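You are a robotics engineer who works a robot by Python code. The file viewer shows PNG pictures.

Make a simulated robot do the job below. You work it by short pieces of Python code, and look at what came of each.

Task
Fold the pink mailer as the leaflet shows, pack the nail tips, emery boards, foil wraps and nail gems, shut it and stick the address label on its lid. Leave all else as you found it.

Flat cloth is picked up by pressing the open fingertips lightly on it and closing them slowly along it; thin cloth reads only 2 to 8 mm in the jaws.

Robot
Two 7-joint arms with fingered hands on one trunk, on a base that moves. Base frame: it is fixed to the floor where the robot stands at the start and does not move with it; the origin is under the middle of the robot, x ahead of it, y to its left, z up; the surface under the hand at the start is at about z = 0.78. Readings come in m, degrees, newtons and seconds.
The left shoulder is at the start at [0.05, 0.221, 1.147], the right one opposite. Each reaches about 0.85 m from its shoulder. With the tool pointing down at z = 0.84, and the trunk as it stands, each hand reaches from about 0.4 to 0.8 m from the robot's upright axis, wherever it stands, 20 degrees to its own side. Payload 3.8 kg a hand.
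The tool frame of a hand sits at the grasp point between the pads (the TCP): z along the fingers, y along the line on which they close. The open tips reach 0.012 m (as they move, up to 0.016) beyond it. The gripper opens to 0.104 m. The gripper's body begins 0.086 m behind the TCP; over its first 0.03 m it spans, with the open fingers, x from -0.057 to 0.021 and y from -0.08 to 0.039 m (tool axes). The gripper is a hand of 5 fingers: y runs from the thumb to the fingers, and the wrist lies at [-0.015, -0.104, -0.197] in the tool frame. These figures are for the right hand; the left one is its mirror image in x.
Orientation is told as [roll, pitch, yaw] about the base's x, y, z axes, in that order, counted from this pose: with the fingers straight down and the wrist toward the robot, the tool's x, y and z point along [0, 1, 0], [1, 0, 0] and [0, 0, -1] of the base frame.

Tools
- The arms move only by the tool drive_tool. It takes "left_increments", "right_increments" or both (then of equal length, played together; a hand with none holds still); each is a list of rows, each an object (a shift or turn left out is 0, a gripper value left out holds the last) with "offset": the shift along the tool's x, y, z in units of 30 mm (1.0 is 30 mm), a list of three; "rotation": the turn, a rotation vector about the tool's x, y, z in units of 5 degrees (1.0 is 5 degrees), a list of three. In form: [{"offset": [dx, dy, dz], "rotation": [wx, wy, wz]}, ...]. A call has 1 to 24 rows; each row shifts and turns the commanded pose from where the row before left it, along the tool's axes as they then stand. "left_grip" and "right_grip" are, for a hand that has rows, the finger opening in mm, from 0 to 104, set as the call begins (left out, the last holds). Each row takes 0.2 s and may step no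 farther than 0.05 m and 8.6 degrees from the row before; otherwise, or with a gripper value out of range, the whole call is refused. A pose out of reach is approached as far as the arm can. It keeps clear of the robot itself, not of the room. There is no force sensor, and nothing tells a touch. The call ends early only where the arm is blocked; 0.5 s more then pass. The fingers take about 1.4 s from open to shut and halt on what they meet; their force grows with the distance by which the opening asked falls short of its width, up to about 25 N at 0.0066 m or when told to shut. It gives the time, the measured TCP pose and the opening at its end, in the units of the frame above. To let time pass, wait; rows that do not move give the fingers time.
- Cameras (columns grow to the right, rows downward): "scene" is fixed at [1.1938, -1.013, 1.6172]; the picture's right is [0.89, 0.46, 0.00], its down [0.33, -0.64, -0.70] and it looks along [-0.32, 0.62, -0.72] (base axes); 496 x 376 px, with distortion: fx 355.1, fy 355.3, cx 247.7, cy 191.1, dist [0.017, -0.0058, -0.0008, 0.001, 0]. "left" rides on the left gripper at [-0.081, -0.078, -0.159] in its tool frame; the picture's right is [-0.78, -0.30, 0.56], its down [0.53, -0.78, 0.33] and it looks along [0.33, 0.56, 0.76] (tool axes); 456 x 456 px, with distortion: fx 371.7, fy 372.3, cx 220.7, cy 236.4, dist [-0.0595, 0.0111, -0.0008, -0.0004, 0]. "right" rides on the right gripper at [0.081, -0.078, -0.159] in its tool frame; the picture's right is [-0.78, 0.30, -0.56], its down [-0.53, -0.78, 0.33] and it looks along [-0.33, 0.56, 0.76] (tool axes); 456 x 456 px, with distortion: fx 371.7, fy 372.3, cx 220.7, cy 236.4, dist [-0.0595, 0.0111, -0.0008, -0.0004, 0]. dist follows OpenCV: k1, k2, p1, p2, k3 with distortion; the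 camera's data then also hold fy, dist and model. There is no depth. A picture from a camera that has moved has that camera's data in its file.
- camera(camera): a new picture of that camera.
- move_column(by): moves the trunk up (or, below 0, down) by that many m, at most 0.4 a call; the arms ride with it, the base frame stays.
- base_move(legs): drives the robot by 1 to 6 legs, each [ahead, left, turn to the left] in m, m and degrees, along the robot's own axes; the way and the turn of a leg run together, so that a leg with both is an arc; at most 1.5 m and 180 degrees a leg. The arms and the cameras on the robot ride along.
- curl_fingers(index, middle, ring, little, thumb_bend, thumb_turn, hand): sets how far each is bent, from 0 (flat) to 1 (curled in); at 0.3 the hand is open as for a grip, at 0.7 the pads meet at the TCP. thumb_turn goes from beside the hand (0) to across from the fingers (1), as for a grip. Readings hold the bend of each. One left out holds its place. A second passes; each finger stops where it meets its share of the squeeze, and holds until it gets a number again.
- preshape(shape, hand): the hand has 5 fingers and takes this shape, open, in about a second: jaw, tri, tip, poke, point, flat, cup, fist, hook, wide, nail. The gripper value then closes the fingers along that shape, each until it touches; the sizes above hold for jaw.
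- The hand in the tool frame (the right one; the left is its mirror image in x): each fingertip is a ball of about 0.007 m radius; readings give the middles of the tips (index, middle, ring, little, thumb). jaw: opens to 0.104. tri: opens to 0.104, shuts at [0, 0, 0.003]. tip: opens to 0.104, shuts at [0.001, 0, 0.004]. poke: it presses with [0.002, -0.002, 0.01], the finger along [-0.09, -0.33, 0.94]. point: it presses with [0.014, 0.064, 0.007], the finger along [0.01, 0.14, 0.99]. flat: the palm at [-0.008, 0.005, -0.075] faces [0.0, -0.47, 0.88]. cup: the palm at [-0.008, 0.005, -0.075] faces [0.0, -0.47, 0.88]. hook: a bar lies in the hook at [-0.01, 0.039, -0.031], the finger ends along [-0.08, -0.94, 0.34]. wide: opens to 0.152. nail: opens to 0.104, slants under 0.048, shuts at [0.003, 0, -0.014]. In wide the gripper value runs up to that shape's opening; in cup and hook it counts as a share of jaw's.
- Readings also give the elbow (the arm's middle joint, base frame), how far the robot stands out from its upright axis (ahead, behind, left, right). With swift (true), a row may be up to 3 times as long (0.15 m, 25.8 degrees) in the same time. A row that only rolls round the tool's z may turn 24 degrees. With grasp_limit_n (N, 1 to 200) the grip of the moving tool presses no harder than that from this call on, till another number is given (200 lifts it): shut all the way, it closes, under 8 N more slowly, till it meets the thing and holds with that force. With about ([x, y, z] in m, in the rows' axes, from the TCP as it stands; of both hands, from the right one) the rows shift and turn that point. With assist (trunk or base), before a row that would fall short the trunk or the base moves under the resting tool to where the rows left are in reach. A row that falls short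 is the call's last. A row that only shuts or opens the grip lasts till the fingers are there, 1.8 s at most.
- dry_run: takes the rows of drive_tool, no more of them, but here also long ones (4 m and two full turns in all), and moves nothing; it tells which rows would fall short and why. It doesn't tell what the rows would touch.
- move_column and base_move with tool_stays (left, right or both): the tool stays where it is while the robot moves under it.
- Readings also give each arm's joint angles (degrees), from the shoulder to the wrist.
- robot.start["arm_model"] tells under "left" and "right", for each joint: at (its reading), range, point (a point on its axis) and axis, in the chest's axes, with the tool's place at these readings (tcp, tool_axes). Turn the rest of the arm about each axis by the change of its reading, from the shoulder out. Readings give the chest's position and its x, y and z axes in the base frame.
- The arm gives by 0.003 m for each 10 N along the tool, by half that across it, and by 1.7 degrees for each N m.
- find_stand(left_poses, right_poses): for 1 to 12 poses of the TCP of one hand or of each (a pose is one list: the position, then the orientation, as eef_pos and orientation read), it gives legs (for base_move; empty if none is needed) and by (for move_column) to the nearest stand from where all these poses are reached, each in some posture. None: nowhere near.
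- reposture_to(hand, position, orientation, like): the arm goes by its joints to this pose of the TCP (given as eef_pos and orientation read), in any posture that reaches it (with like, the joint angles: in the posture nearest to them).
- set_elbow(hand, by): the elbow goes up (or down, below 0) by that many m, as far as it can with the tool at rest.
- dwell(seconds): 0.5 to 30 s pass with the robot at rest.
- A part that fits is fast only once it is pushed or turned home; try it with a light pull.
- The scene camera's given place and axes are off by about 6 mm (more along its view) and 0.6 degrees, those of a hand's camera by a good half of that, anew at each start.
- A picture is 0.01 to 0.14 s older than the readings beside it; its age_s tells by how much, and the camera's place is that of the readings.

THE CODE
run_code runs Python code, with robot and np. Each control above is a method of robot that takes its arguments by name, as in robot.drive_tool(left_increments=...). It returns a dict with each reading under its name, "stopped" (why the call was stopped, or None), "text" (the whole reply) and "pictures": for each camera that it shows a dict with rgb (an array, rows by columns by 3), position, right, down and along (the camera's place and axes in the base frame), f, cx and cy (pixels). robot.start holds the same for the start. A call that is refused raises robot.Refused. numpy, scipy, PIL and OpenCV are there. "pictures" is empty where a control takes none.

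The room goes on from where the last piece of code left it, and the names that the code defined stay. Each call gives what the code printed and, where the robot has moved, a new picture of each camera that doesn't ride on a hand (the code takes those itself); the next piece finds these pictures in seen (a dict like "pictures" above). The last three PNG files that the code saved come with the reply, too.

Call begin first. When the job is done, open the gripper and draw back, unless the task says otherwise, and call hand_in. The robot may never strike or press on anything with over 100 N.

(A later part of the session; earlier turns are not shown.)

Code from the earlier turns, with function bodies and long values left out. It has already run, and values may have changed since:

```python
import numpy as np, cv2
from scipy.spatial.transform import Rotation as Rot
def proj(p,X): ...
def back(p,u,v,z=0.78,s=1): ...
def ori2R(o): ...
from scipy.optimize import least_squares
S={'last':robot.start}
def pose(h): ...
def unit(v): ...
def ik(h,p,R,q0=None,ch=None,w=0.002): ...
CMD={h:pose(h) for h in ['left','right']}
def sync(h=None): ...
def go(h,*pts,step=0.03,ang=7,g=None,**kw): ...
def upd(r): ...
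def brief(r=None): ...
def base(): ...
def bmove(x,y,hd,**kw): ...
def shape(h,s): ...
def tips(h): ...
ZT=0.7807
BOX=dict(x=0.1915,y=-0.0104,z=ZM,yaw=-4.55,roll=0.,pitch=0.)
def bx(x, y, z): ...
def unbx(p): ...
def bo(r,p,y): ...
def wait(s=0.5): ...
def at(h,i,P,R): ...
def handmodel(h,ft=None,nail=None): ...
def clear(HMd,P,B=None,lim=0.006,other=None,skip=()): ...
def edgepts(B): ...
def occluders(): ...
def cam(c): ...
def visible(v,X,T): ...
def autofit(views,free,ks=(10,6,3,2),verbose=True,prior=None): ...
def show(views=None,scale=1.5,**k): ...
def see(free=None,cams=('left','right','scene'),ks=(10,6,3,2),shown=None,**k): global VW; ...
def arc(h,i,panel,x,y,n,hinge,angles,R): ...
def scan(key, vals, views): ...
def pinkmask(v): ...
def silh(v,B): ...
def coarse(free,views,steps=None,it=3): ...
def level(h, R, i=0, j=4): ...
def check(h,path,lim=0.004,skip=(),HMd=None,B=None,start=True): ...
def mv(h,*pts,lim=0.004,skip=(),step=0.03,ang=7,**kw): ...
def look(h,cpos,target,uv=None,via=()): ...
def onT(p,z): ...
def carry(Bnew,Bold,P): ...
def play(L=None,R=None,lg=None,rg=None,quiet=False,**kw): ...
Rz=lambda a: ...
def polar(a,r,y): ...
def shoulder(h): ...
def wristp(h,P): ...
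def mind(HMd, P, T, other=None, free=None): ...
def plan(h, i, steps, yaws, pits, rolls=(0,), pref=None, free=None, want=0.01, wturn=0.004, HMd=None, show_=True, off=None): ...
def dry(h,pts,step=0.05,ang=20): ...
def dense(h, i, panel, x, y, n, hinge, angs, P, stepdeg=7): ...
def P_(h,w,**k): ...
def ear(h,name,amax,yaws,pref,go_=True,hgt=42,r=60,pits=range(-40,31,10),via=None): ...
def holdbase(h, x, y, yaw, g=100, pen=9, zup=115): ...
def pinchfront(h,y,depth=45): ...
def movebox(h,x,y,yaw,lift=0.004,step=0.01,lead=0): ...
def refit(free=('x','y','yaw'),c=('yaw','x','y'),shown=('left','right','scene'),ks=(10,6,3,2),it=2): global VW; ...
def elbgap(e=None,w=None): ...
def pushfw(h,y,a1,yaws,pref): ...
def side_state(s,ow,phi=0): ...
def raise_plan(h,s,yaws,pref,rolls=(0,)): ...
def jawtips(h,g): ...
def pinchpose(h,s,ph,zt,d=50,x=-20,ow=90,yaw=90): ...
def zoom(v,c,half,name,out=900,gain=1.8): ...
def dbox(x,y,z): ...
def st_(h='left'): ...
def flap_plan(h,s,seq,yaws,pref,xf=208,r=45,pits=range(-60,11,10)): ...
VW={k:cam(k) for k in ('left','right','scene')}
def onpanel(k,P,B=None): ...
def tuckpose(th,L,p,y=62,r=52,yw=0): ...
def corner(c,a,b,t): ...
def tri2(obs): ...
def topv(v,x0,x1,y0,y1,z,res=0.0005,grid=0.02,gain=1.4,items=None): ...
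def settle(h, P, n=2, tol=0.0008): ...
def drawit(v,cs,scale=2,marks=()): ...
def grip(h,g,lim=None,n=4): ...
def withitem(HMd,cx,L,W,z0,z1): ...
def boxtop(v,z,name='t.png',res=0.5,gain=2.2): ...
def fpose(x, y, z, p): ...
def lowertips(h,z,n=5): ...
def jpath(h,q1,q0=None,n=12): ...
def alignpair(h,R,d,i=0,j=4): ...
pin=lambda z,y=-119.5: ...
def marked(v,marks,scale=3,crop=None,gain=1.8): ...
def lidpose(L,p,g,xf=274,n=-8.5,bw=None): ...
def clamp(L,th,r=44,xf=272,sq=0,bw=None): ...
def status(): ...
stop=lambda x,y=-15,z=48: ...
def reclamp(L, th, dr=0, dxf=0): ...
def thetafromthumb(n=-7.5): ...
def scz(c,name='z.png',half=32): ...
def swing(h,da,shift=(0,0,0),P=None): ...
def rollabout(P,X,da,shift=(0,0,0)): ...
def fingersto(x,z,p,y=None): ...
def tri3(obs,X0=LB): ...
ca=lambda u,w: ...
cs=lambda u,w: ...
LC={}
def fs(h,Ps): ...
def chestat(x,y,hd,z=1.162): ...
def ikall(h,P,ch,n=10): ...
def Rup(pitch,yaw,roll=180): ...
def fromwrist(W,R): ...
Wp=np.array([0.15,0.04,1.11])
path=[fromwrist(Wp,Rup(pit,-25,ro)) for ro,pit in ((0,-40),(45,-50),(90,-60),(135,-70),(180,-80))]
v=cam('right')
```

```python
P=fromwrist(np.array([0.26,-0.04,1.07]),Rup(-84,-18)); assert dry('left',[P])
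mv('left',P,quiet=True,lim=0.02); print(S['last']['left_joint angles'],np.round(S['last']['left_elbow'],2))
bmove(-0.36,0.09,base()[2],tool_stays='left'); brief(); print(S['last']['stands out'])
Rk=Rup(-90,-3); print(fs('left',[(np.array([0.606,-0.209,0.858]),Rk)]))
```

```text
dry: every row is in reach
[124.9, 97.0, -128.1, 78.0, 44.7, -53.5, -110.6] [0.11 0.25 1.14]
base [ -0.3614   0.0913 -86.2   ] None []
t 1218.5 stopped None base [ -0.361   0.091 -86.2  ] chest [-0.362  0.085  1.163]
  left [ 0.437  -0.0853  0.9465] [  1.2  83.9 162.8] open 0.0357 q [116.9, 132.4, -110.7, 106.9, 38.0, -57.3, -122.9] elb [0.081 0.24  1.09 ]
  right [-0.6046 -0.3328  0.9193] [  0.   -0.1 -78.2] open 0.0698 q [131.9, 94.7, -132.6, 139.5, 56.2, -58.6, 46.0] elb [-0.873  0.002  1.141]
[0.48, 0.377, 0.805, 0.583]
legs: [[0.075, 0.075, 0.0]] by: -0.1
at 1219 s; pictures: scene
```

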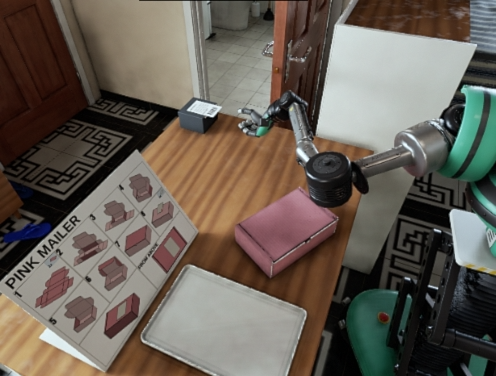

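```python
vs=cam('scene')
for z in (0.15,0.3): print(back(vs,347,322,z,1),back(vs,372,291,z,1))
bmove(-0.325,0.06,base()[2],tool_stays='left')
r=upd(robot.move_column(by=-0.07,tool_stays='left')); sync(); brief(); print(r['stopped'],S['last']['stands out'])
Rk=Rup(-88,-4); pre=(np.array([0.55,-0.203,0.862]),Rk); fin=(np.array([0.607,-0.207,0.858]),Rk)
print(np.linalg.norm(wristp('left',fin)-shoulder('left'))); dry('left',[(pre[0]+[-0.03,0.02,0.04],Rk),pre,fin])
```

```text
[-0.1006  0.0414  0.15  ] [-0.1714 -0.1465  0.15  ]
[-0.0885  0.1197  0.3   ] [-0.152 -0.049  0.3  ]
base [ -0.3283   0.06   -86.1   ] None []
t 1222.3 stopped None base [ -0.328   0.06  -86.1  ] chest [-0.325  0.029  1.089]
  left [ 0.4372 -0.082   0.9462] [  1.9  83.9 163.8] open 0.0357 q [113.8, 144.8, -93.9, 120.5, 49.3, -63.6, -130.1] elb [0.077 0.237 1.037]
  right [-0.5681 -0.3642  0.8457] [ -0.1   0.3 -78. ] open 0.0698 q [69.6, 98.5, -66.6, 143.9, 57.7, -54.1, 49.8] elb [-0.835 -0.038  1.101]
None [0.481, 0.376, 0.771, 0.583]
0.5681560553091426
dry: every row is in reach
at 1222 s; pictures: scene
```

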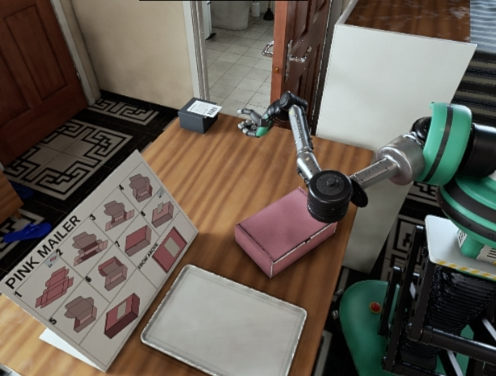

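```python
def lstep(P,**k):
    mv('left',P,quiet=True,lim=0.01,step=0.015,**k); e=S['last']['left_elbow']; print(np.round(pose('left')[0],4),S['last']['left_joint angles'],np.round(e,2)); assert e[2]>0.95
lstep((np.array([0.48,-0.14,0.92]),Rup(-86,-10))); wait(0.5); vA=cam('left')
lstep((np.array([0.52,-0.18,0.89]),Rk))
lstep(pre); wait(0.5); sync('left'); vB=cam('left')
mk=[LC[k] for k in ('rl','rr','fr','fl')]
marked(vA,mk,2,gain=1.0).save('v1.png'); marked(vB,mk+list(tips('left')),2,gain=1.0).save('v2.png')
```

```text
[ 0.4808 -0.1406  0.9212] [116.7, 127.3, -102.6, 107.7, 38.0, -66.6, -114.1] [0.14 0.17 1.04]
[ 0.5224 -0.1789  0.8882] [116.9, 112.6, -111.1, 91.8, 34.1, -64.0, -101.9] [0.17 0.1  1.05]
[ 0.552  -0.2029  0.8617] [115.7, 103.6, -117.0, 79.5, 36.9, -56.6, -98.4] [0.19 0.07 1.06]
at 1228 s; pictures: scene, v1.png, v2.png
```

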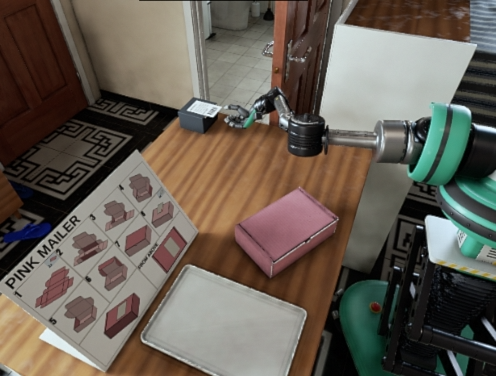

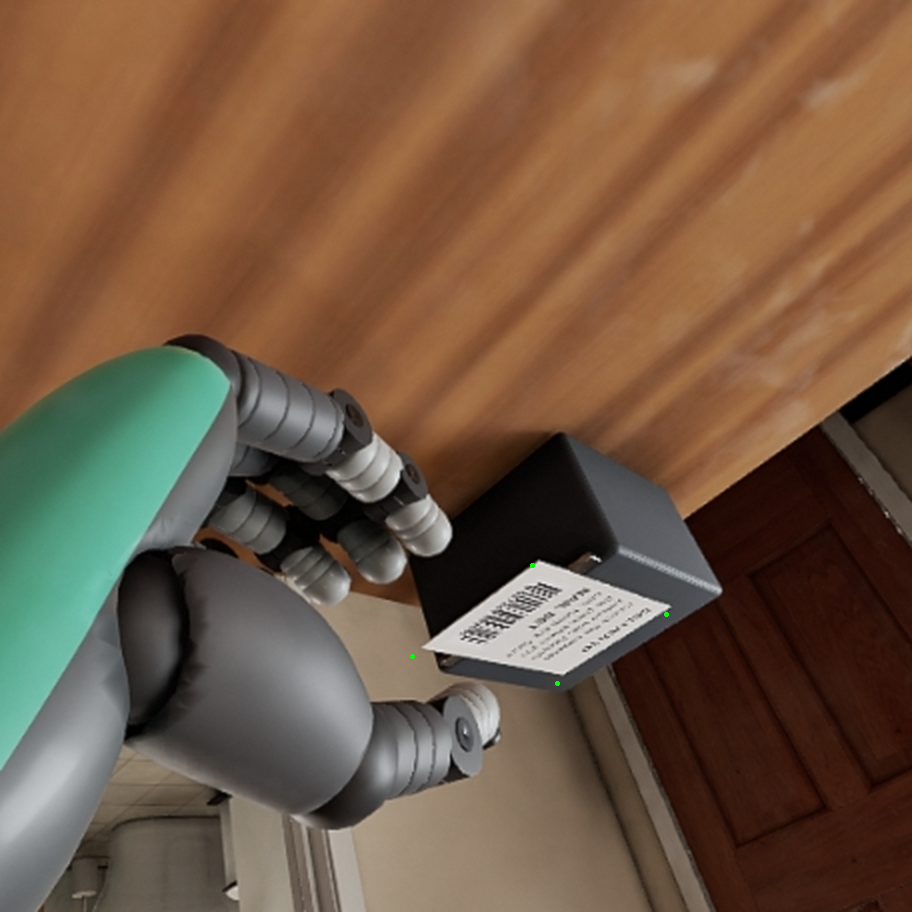

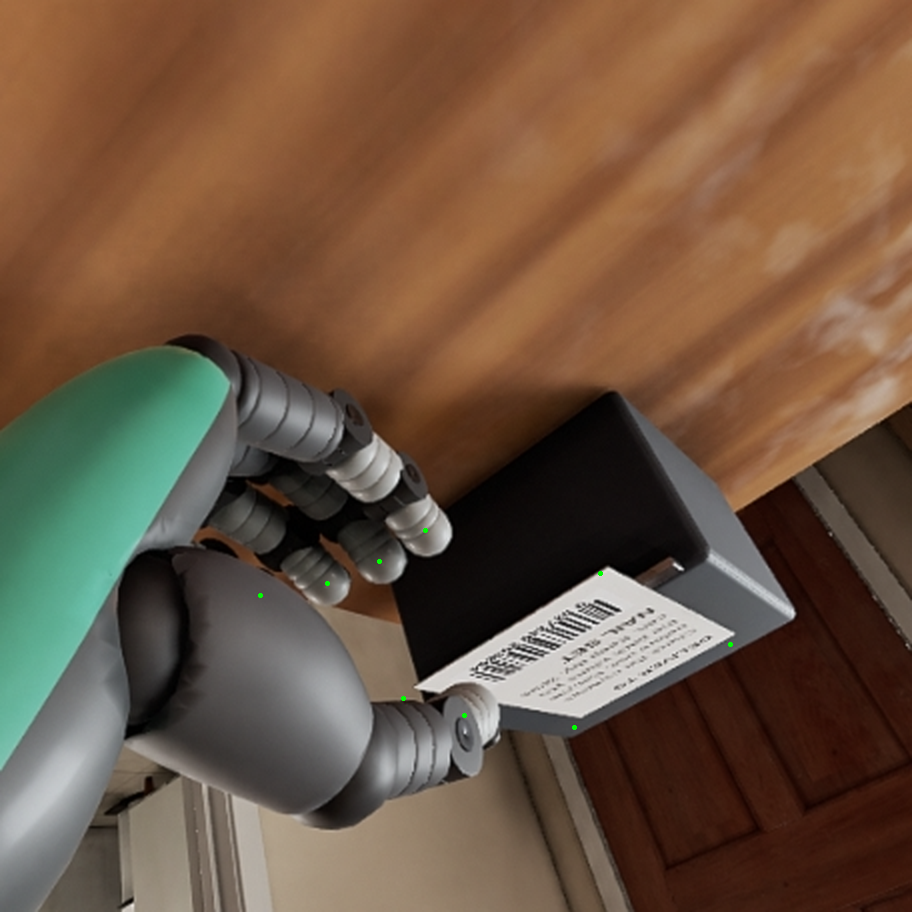

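```python
obL=[(vA,-1,1,538,561),(vA,-1,-1,422,649),(vA,1,1,670,608),(vA,1,-1,562,675),(vB,-1,1,608,567),(vB,-1,-1,415,688),(vB,1,1,735,634),(vB,1,-1,581,717)]
def lc(c,a,b): return np.array(c[:3])+Rz(c[3])@[a*c[4]/2,b*c[5]/2,0]
for prior in (0,1):
    f=lambda c:np.concatenate([proj(v,lc(c,a,b))[0]-((np.array([u,w])+0.5)/2-0.5) for v,a,b,u,w in obL]+[prior*np.array([(c[4]-0.110)*2000,(c[5]-0.075)*2000])])
    s=least_squares(f,[0.65,-0.209,0.857,0,0.112,0.077],x_scale=[.001,.001,.001,1,.001,.001]); print(np.round(s.x,4),round(s.fun.std(),2),'front',np.round(lc(s.x,-1,0),4))
LAB=s.x
print('bar end',tri2([(vA,598,563),(vB,682,568)]) if 0 else back(vB,680,566,LAB[2]-0.002,2),'block top front-left',back(vB,706,556,LAB[2],2),'block bottom front-left',back(vB,611,391,ZT,2))
print(np.round(tips('left'),4))
```

```text
[ 0.6526 -0.2059  0.8555 -0.1393  0.1137  0.0761] 0.29 front [ 0.5957 -0.2058  0.8555]
[ 0.6482 -0.2041  0.8572  0.1545  0.1103  0.075 ] 0.54 front [ 0.5931 -0.2042  0.8572]
bar end [ 0.6225 -0.1552  0.8552] block top front-left [ 0.6214 -0.1467  0.8572] block bottom front-left [ 0.6296 -0.1478  0.7807]
[[ 0.5549 -0.1972  0.8366]
 [ 0.5544 -0.2146  0.8361]
 [ 0.5489 -0.2305  0.8356]
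 [ 0.5364 -0.2448  0.8345]
 [ 0.5557 -0.2035  0.8875]]
at 1228 s; pictures: none, as the robot has not moved
```

```python
Rk=Rup(-89,0); T0=np.array([0.575,-0.2045,0.856])
go('left',(T0,Rk),step=0.008,quiet=True); print(settle('left',T0))
T1=np.array([0.6045,-0.2045,0.856])
go('left',CMD['left'][0]+[T1[0]-pose('left')[0][0]-0.001,0,0],step=0.005,quiet=True); print(settle('left',T1,n=1)); print(np.round(tips('left'),4),S['last']['left_elbow'])
v=cam('left'); marked(v,[lc(LAB,a,b) for a in (1,-1) for b in (1,-1)]+list(tips('left')),2,gain=1.0).save('v2.png')
vs=cam('scene'); zoom(vs,T1,35,'z.png',gain=1.1);
```

```text
[ 0.1 -0.3  0.5]
[-0.2  1.2  0.7]
[[ 0.6074 -0.1976  0.8316]
 [ 0.6081 -0.215   0.8313]
 [ 0.6038 -0.2313  0.8309]
 [ 0.5923 -0.2464  0.8297]
 [ 0.6075 -0.2033  0.8826]] [0.1941 0.0078 1.0679]
at 1233 s; pictures: scene, v2.png, z.png
```

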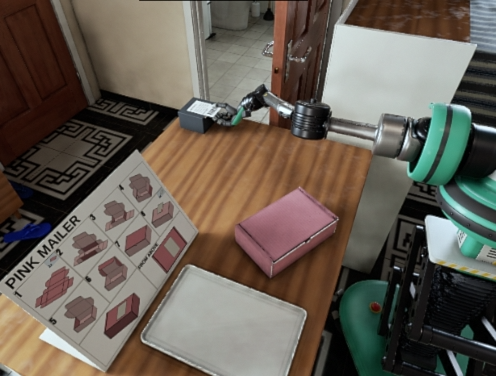

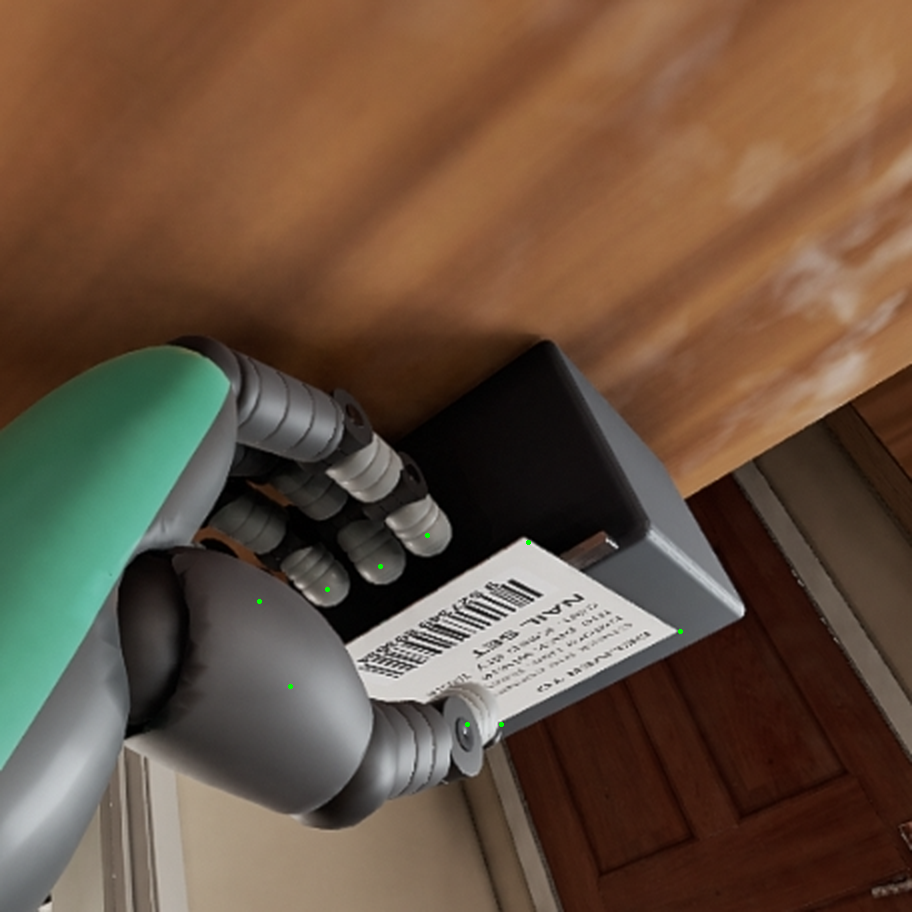

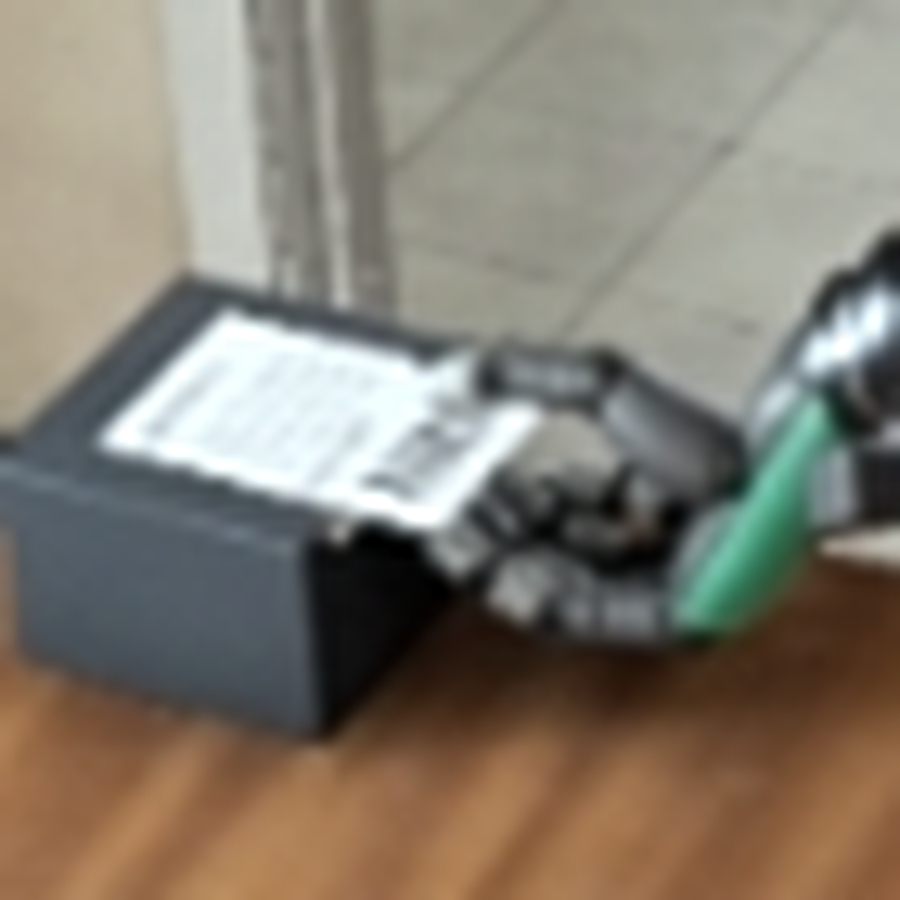

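```python
grip('left',12,15,3); grip('left',0,15,5); wait(0.5)
print(np.round(tips('left'),4),np.round((pose('left')[0]-CMD['left'][0])*1000,1))
v=cam('left'); marked(v,[lc(LAB,a,b) for a in (1,-1) for b in (1,-1)],2,gain=1.0).save('v2.png')
vs=cam('scene'); zoom(vs,T1,35,'z.png',gain=1.1);
```

```text
open 0.0122
open 0.0
[[ 0.6077 -0.1982  0.8542]
 [ 0.6082 -0.2159  0.8554]
 [ 0.6048 -0.2317  0.8555]
 [ 0.5918 -0.2467  0.8543]
 [ 0.6081 -0.2037  0.8636]] [-1.2  0.4  1.1]
at 1236 s; pictures: scene, v2.png, z.png
```

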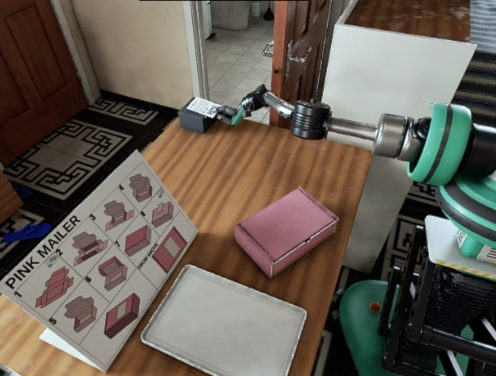

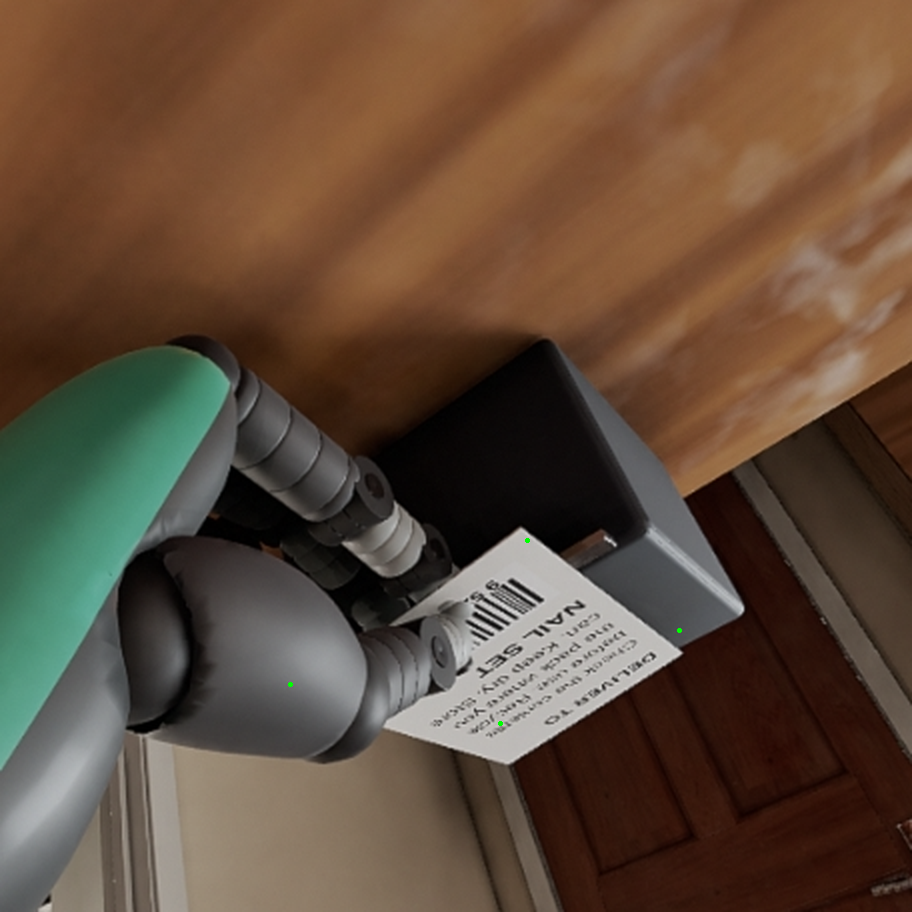

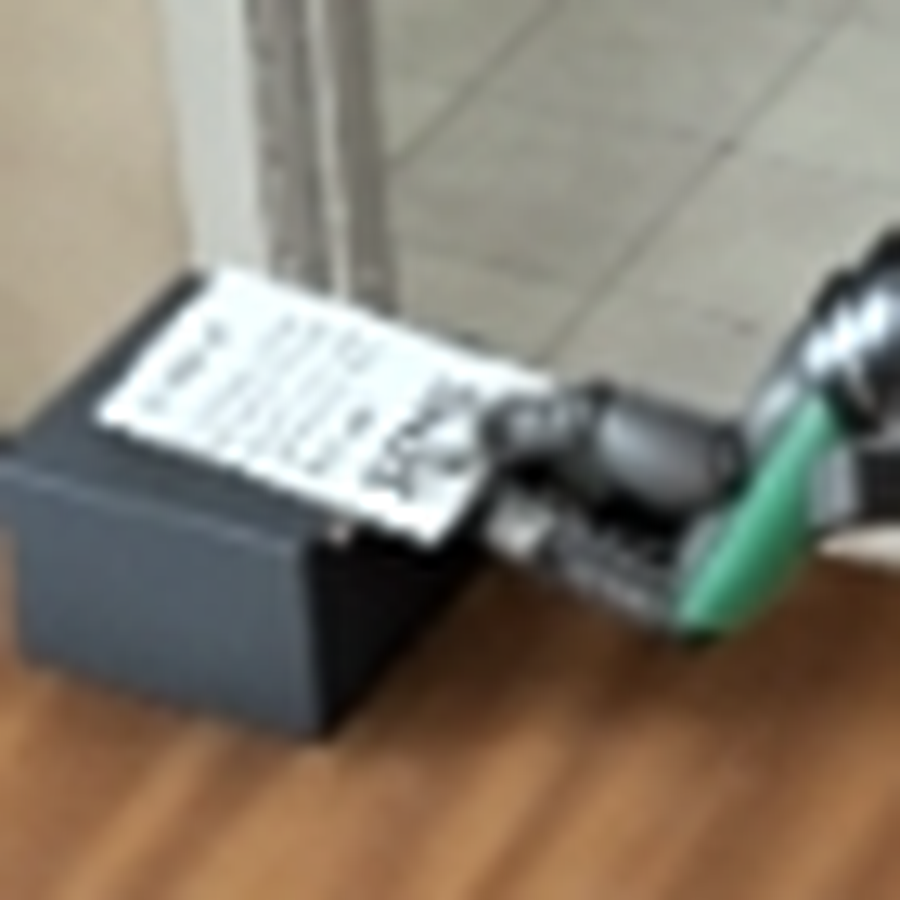

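```python
go('left',CMD['left'][0]+[-0.004,0,0.012],step=0.003,quiet=True); v=cam('left'); marked(v,[],1.5,gain=1.0).save('v1.png')
go('left',CMD['left'][0]+[-0.05,0.01,0.05],step=0.008); wait(0.5)
v=cam('left'); vs=cam('scene'); marked(v,[],2,gain=1.0).save('v2.png'); Cc=pose('left')[0]+[0.04,0,0]; zoom(vs,Cc,30,'z.png',gain=1.0); print(proj(vs,Cc))
```

```text
left at [ 0.5505 -0.1942  0.9195] err mm [-0.8  0.2  1.9] deg 0.4 open 0.0
[[214.8985  98.968 ]]
at 1241 s; pictures: scene, v1.png, v2.png, z.png
```

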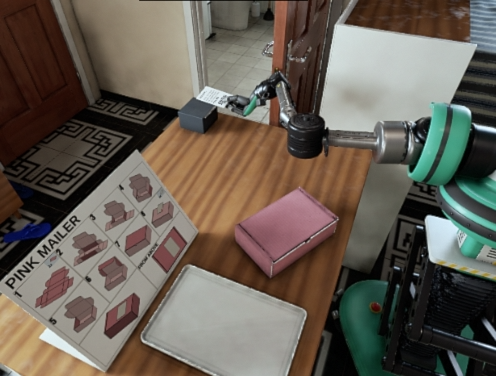

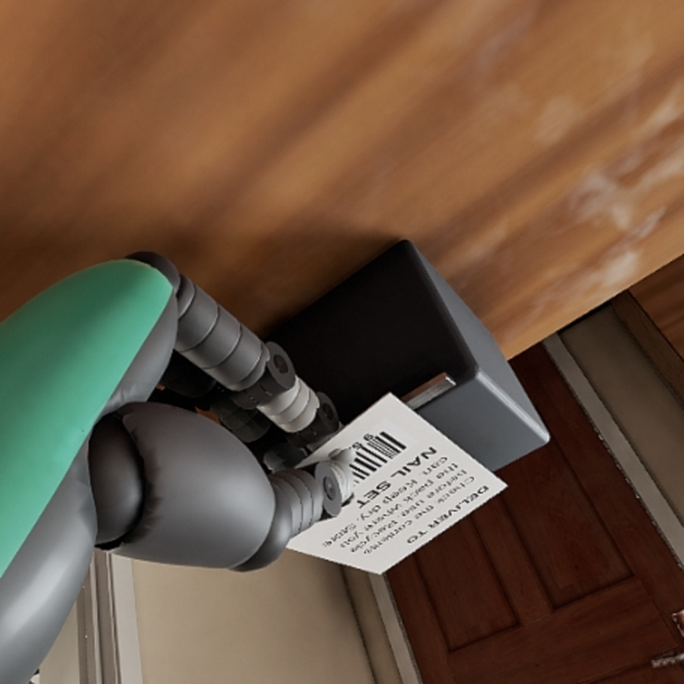

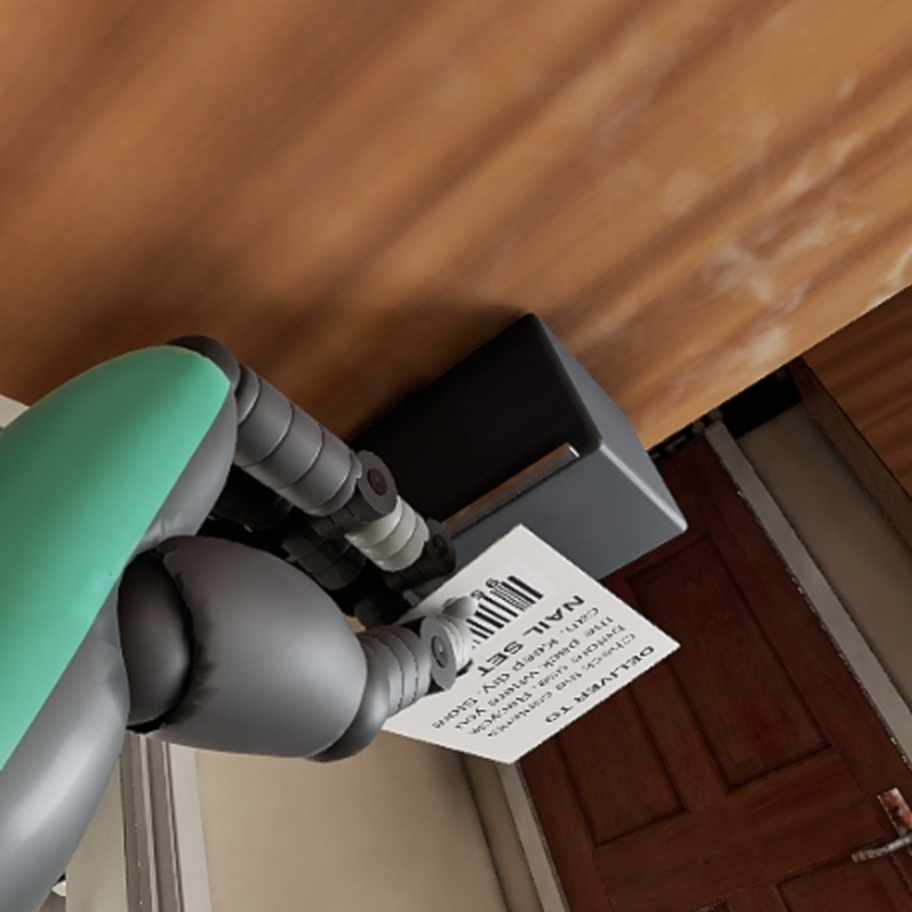

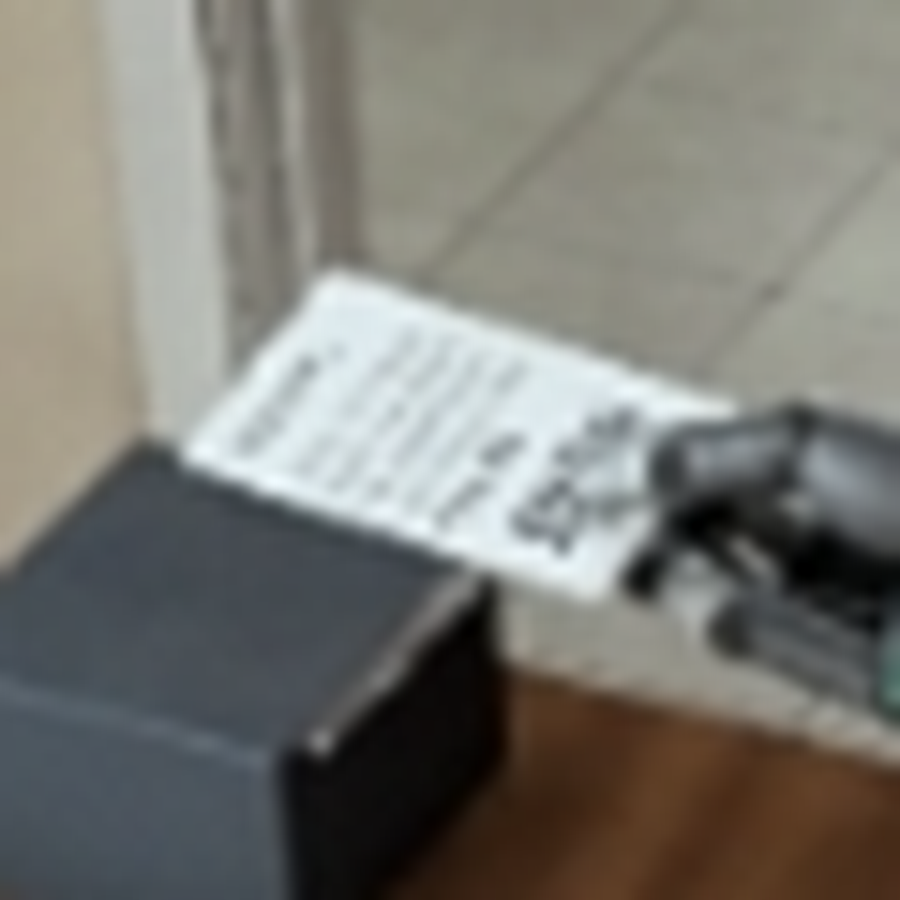

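```python
LL,LW=0.112,0.076
def labpts(x,P,ab):
    # x: label pose in the tool frame; label axes: x toward its top, z its printed side
    Rl=Rot.from_rotvec(x[3:]).as_matrix()@np.array([[0,0,1.],[-1,0,0],[0,-1,0]]).T
    return P[0]+(x[:3]+np.array([[a*LL/2,b*LW/2,0] for a,b in ab])@Rl.T)@P[1].T
Pn=pose('left'); c2=lambda u,w:(np.array([u,w])+0.5)/2-0.5; c15=lambda u,w:np.array([184,68])+(np.array([u,w])+0.5)/15-0.5
ob=[(v,(-1,1),c2(522,523),1),(v,(1,1),c2(680,646),1),(v,(1,-1),c2(513,764),1),(vs,(1,1),c15(181,457),0.6),(vs,(1,-1),c15(332,268),0.6),(vs,(-1,1),c15(597,603),0.6),(vs,(-1,-1),c15(742,408),0.4)]
def f(x):
    r=[(proj(o[0],labpts(x,Pn,[o[1]]))[0]+(x[6:8] if 0 else 0)-o[2])*o[3] for o in ob]
    a,b=proj(v,labpts(x,Pn,[(1,-1),(-1,-1)])); d=unit(b-a); p=c2(384,730)-a
    return np.r_[np.concatenate(r),d[0]*p[1]-d[1]*p[0]]
s=least_squares(f,[0,-0.005,0.045,0,0,0],x_scale=[.001]*3+[.01]*3); XL=s.x; print(np.round(XL[:3]*1000,1),np.round(np.degrees(XL[3:]),1),np.round(s.fun,1))
print(np.round(labpts(XL,(np.zeros(3),np.eye(3)),[(-1,1),(-1,-1),(1,1),(1,-1)])*1000,1)); print(np.round(np.array(S['last']['left_fingertips'])*1000,1))
```

```text
[ 3.4 -7.6 46.1] [ 6.   1.2 -8.6] [-0.1  0.2  0.5 -0.5 -0.6  0.6 -0.3  0.2 -0.3  0.2 -0.5 -0.  -0.4 -0.  -0.3]
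[[-34.9   3.9  -8.5]
 [ 40.2  -7.3 -10.7]
 [-33.5  -7.9 102.8]
 [ 41.6 -19.1 100.7]]
[[ -6.2   3.8   3.6]
 [ 11.7   2.3   4. ]
 [ 27.1  -0.3   0.2]
 [ 42.7   2.8 -12.2]
 [ -0.3  -7.    3.8]]
at 1241 s; pictures: none, as the robot has not moved
```

```python
P=fromwrist(np.array([0.29,-0.07,1.08]),Rup(-85,-16)); assert dry('left',[P]); lstep(P)
r=upd(robot.move_column(by=0.07,tool_stays='left')); sync(); print(r['stopped'],r['left_joint angles'],np.round(r['left_elbow'],2))
bmove(-0.402,0.257,base()[2],tool_stays='left'); brief()
P=fromwrist(np.array([0.15,0.04,1.11]),Rup(-80,-25)); assert dry('left',[P]); lstep(P)
marked(cam('left'),labpts(XL,pose('left'),[(-1,1),(1,1),(1,-1)]),1.5,gain=1.0).save('v1.png')
```

```text
dry: every row is in reach
[ 0.4726 -0.1075  0.9612] [116.8, 135.7, -94.9, 112.0, 46.1, -65.8, -128.2] [0.11 0.21 1.04]
None [117.3, 132.8, -109.5, 108.3, 35.9, -59.8, -120.6] [0.12 0.21 1.09]
base [ -0.3993   0.2598 -85.9   ] None []
t 1249.5 stopped None base [ -0.399   0.26  -85.9  ] chest [-0.398  0.253  1.165]
  left [ 0.4757 -0.1054  0.9604] [  2.7  85.4 167.1] open 0.0 q [116.6, 85.5, -126.3, 63.6, 52.5, -48.4, -109.5] elb [0.119 0.202 1.159]
  right [-0.6391 -0.166   0.9149] [  0.1   0.  -78.1] open 0.0698 q [44.8, 93.8, -48.3, 138.7, 56.2, -53.7, 50.0] elb [-0.907  0.161  1.169]
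dry: every row is in reach
[ 0.3153 -0.021   0.9747] [114.2, 120.2, -108.6, 116.3, 42.6, -69.2, -114.5] [0.08 0.36 1.11]
at 1253 s; pictures: scene, v1.png
```

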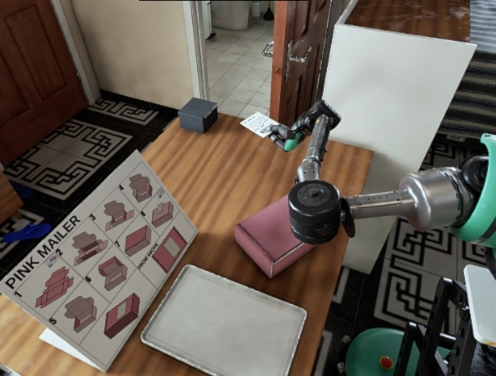

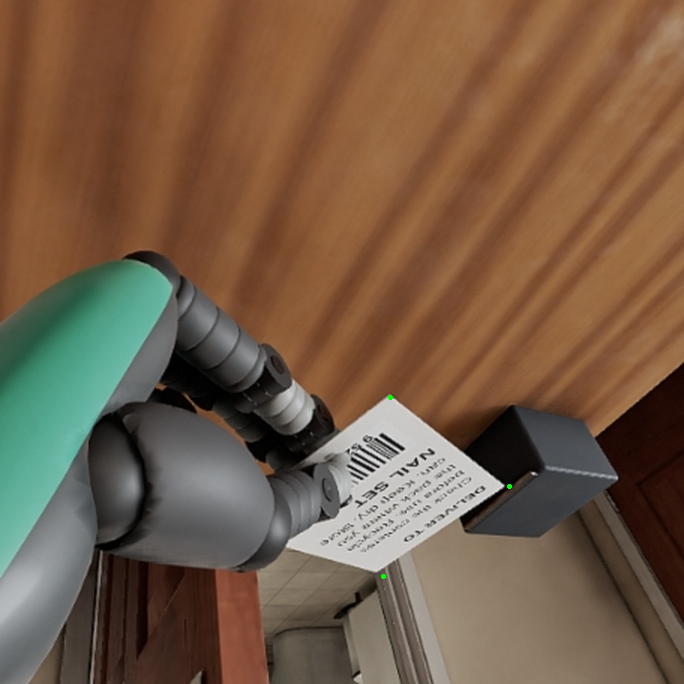

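```python
bmove(base()[0],base()[1],-38,tool_stays='left'); print(S['last']['left_joint angles'],np.round(S['last']['left_elbow'],2))
P=fromwrist(np.array([0.09,0.14,1.12]),Rup(-76,-28)); assert dry('left',[P]); lstep(P)
bmove(base()[0],base()[1],-3,tool_stays='left'); brief()
refit(free=('x','y','yaw'),c=None,shown=('scene',),ks=(4,3,2))
marked(VW['left'],labpts(XL,pose('left'),[(-1,1),(1,1),(1,-1)]),2,gain=1.0).save('v1.png')
```

```text
base [ -0.3983   0.2578 -38.5   ] None []
[105.0, 31.8, -110.7, 75.5, 58.8, -55.6, -107.4] [0.06 0.34 1.19]
dry: every row is in reach
[0.2437 0.0772 0.9713] [111.9, 54.4, -113.9, 108.4, 55.0, -61.7, -102.9] [0.06 0.46 1.2 ]
base [-0.3987  0.259  -3.2   ] None []
t 1267.2 stopped None base [-0.399  0.259 -3.2  ] chest [-0.394  0.26   1.171]
  left [0.2427 0.0718 0.9707] [  0.2  75.7 151.9] open 0.0 q [100.0, -0.6, -102.6, 66.5, 66.9, -52.8, -125.8] elb [-0.048  0.432  1.176]
  right [-0.0061 -0.0324  0.9161] [0.1 0.3 4.6] open 0.0698 q [44.1, 93.0, -49.0, 138.1, 54.9, -53.4, 50.2] elb [-0.365 -0.258  1.173]
fit {'x': 0.1705, 'y': 0.1931, 'yaw': -28.6} med px 0.46 n 600 {}
at 1267 s; pictures: scene, sc.png, v1.png
```

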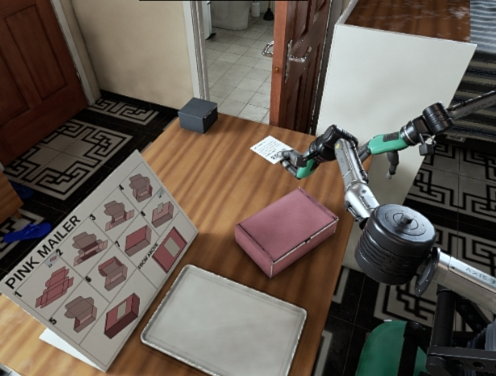

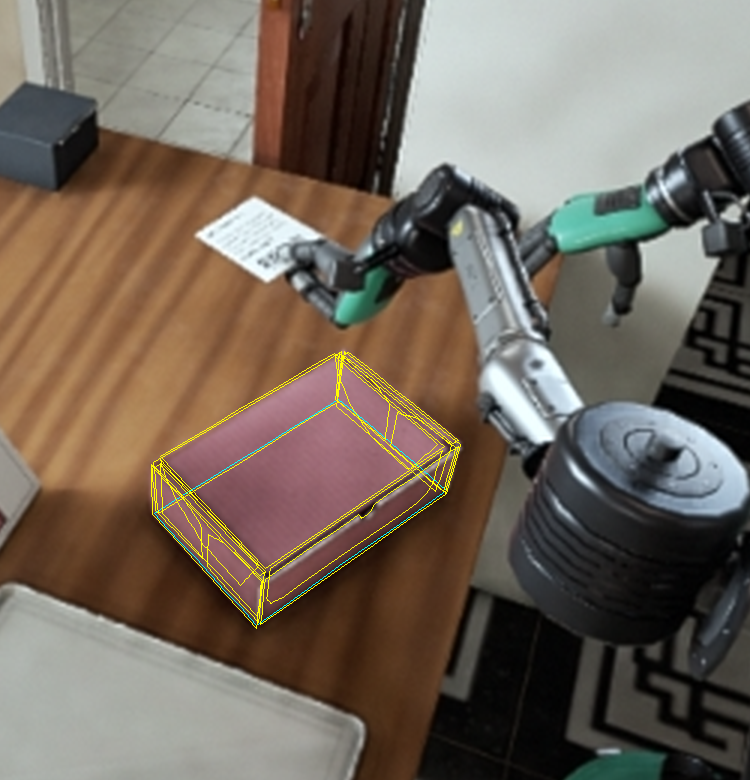

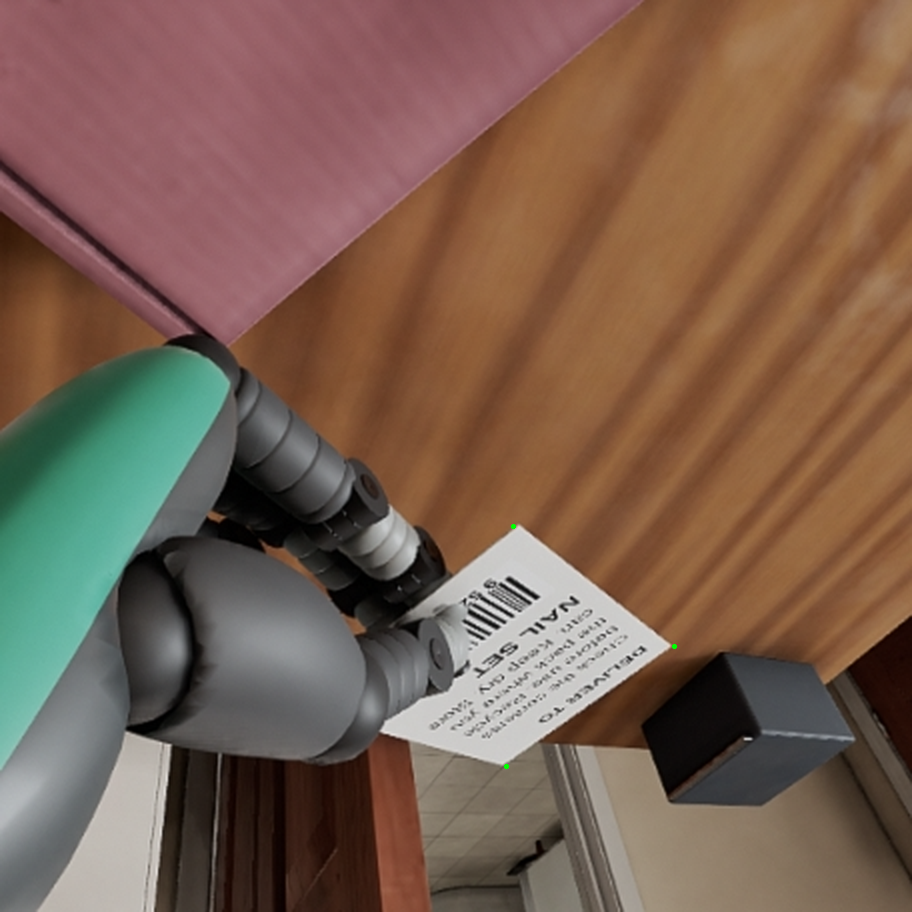

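```python
BOX.update(lid=94.5)
RLT=lambda x:Rot.from_rotvec(x[3:]).as_matrix()@np.array([[0,0,1.],[-1,0,0],[0,-1,0]]).T
XT,YT=4,-20
def place(al,dz=0,x=None):
    x=XL if x is None else x
    Rl=Rz(BOX['yaw'])@Rot.from_euler('y',al,degrees=True).as_matrix(); far=bx(XT+56,YT,75.5+dz); c=far-Rl@[LL/2,0,0]
    R=Rl@RLT(x).T; return (c-R@x[:3],R)
HLl=handmodel('left')
for al in (14,17,20,23,26):
    P=place(al); q,e,a,pts=ik('left',*P); print(al,unbx(P[0]),clear(HLl,P,lim=0.01),np.round(q),round(e,3))
shape('right','point'); HRp=handmodel('right'); Pl=place(20)
for yw in (60,75,90):
    for p in (0,-15):
        P=at('right',0,bx(48,YT,88),bo(0,p,yw)); q,e,a,pts=ik('right',*P,q0=[70,35,-66,69,78,-53,-19]); print(yw,p,clear(HRp,P,lim=0.025,other=(HLl,Pl)),np.round(q),round(e,3))
```

```text
14 [-40.2 -16.9  98.2] {'r1-fw': 3.6, 'r2-fw': 3.9, 'l2-fw': 3.4, 'i1-fw': 4.8, 'l3-fw': 6.8, 'i2-fw': 5.8, 'm2-fw': -1.7, 'l1-fw': 8.4, 'm1-fw': -2.2, 'r2-lid': 8.9, 'l2-lid': 8.0, 'l3-lid': 9.0, 'i2-lid': 9.8, 'm2-lid': 3.3, 'm1-lid': 6.4, 'm3-lid': 6.2, 'r2-tuck': 8.9, 'l2-tuck': 8.0, 'l3-tuck': 9.0, 'i2-tuck': 10.0, 'm2-tuck': 3.4, 'm1-tuck': 6.4} [  99.   21. -113.  107.   49.  -62. -107.] 0.0
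17 [-38.8 -16.9 103.4] {'m2-fw': 5.1, 'm1-fw': 4.1, 'm2-lid': 10.0} [ 101.   20. -113.  105.   55.  -62. -110.] 0.0
20 [-37.2 -16.9 108.5] {} [ 103.   19. -113.  103.   61.  -62. -114.] 0.0
23 [-35.4 -16.9 113.5] {} [ 104.   18. -112.  101.   66.  -64. -118.] 0.0
26 [-33.3 -16.9 118.5] {} [ 104.   17. -110.   99.   71.  -65. -122.] 0.0
60 0 {'i3-lid': 5.8, 'i2-lid': 21.1} [ 64.  46. -65.  98.  60. -57.  14.] 0.0
60 -15 {'t3-lid': 15.9, 'r2-lid': 24.8, 't2-lid': 15.4, 'i2-lid': 21.1, 'm2-lid': 20.8, 'i3-lid': 5.8, 'm3-lid': 21.8, 'm2-stR': 24.1, 'r2-stR': 24.0, 'm2-inR': 24.1, 'r2-inR': 24.0, 'm2-flR': 22.9, 'm3-flR': 23.9, 'r2-flR': 24.8} [ 48.  50. -55. 104.  49. -40.  15.] 0.0
75 0 {'i3-lid': 5.8, 'i2-lid': 21.1} [ 68.  45. -66.  89.  77. -55. -13.] 0.0
75 -15 {'t3-lid': 15.5, 'r2-lid': 24.2, 't2-lid': 15.0, 'i2-lid': 21.1, 'm2-lid': 20.3, 'i3-lid': 5.8, 'm3-lid': 21.3, 'm2-stR': 23.2, 'm3-stR': 24.2, 'r2-stR': 24.1, 'm2-inR': 23.2, 'm3-inR': 24.2, 'r2-inR': 24.1, 'm2-flR': 21.8, 'm3-flR': 22.8, 'r2-flR': 24.2} [ 57.  50. -62.  93.  83. -37. -22.] 0.0
90 0 {'i3-lid': 5.8, 'i2-lid': 21.2} [ 69.  39. -63.  76.  89. -62. -39.] 0.0
90 -15 {'m2-bw': 20.8, 'm3-bw': 21.8, 'r2-bw': 24.3, 't3-lid': 15.2, 'r2-lid': 24.3, 't2-lid': 14.7, 'i2-lid': 21.1, 'm2-lid': 19.8, 'i3-lid': 5.8, 'm3-lid': 20.8, 'm2-stR': 25.0, 'm2-inR': 25.0, 'm2-flR': 22.6, 'm3-flR': 23.6} [ 56.  42. -53.  77.  99. -52. -53.] 0.0
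at 1269 s; pictures: scene
```

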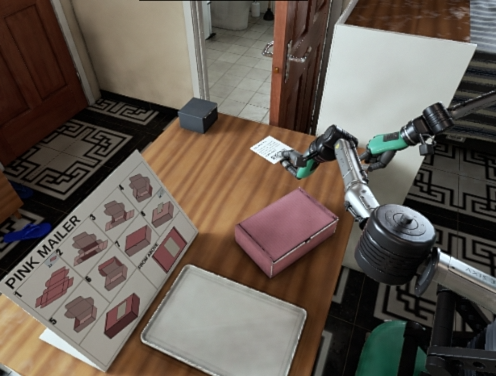

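```python
AL=18
w=[place(AL,70),place(AL,14)]; assert dry('left',w)
mv('left',w[0],quiet=True,step=0.02,lim=0.006); mv('left',w[1],quiet=True,step=0.012,lim=0.006); wait(0.5); sync('left'); print(settle('left',w[1][0]),S['last']['left_joint angles'])
Rq=bo(0,0,78); fp=lambda x,y,z,R=None:at('right',0,bx(x,y,z),Rq if R is None else R)
path=[fp(40,-170,160,bo(0,0,60)),fp(60,-90,150)]
for P in path:
    mv('right',P,quiet=True,lim=0.015); print(S['last']['right_joint angles'],round(elbgap(),3))
wait(0.5); sync('right')
refit(free=('x','y','yaw'),c=None,shown=None,ks=(4,3,2))
cor=[(-1,1),(-1,-1),(1,1),(1,-1)]; mk=labpts(XL,pose('left'),cor); tg=[bx(XT+a*56,YT+b*38,74+a*1.5) for a,b in cor]
marked(VW['left'],list(mk),2,gain=1.0).save('v1.png'); marked(VW['right'],list(mk),2,gain=1.0).save('v2.png'); marked(VW['scene'],list(mk),8,(225,170,345,285),gain=1.0).save('z.png'); print(unbx(mk))
```

```text
dry: every row is in reach
[-0.6 -0.1  0.6] [103.8, 21.1, -110.3, 106.4, 59.3, -64.4, -113.0]
[52.3, 73.4, -43.2, 115.4, 79.6, -60.6, 1.7] 0.091
[61.7, 51.3, -46.9, 93.8, 82.3, -69.8, -22.0] 0.084
fit {'x': 0.1705, 'y': 0.1939, 'yaw': -28.7} med px 0.50 n 722 {}
[[-46.   17.8 125.1]
 [-45.9 -58.2 125.4]
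 [ 60.5  17.8  90.4]
 [ 60.6 -58.2  90.8]]
at 1277 s; pictures: scene, v1.png, v2.png, z.png
```

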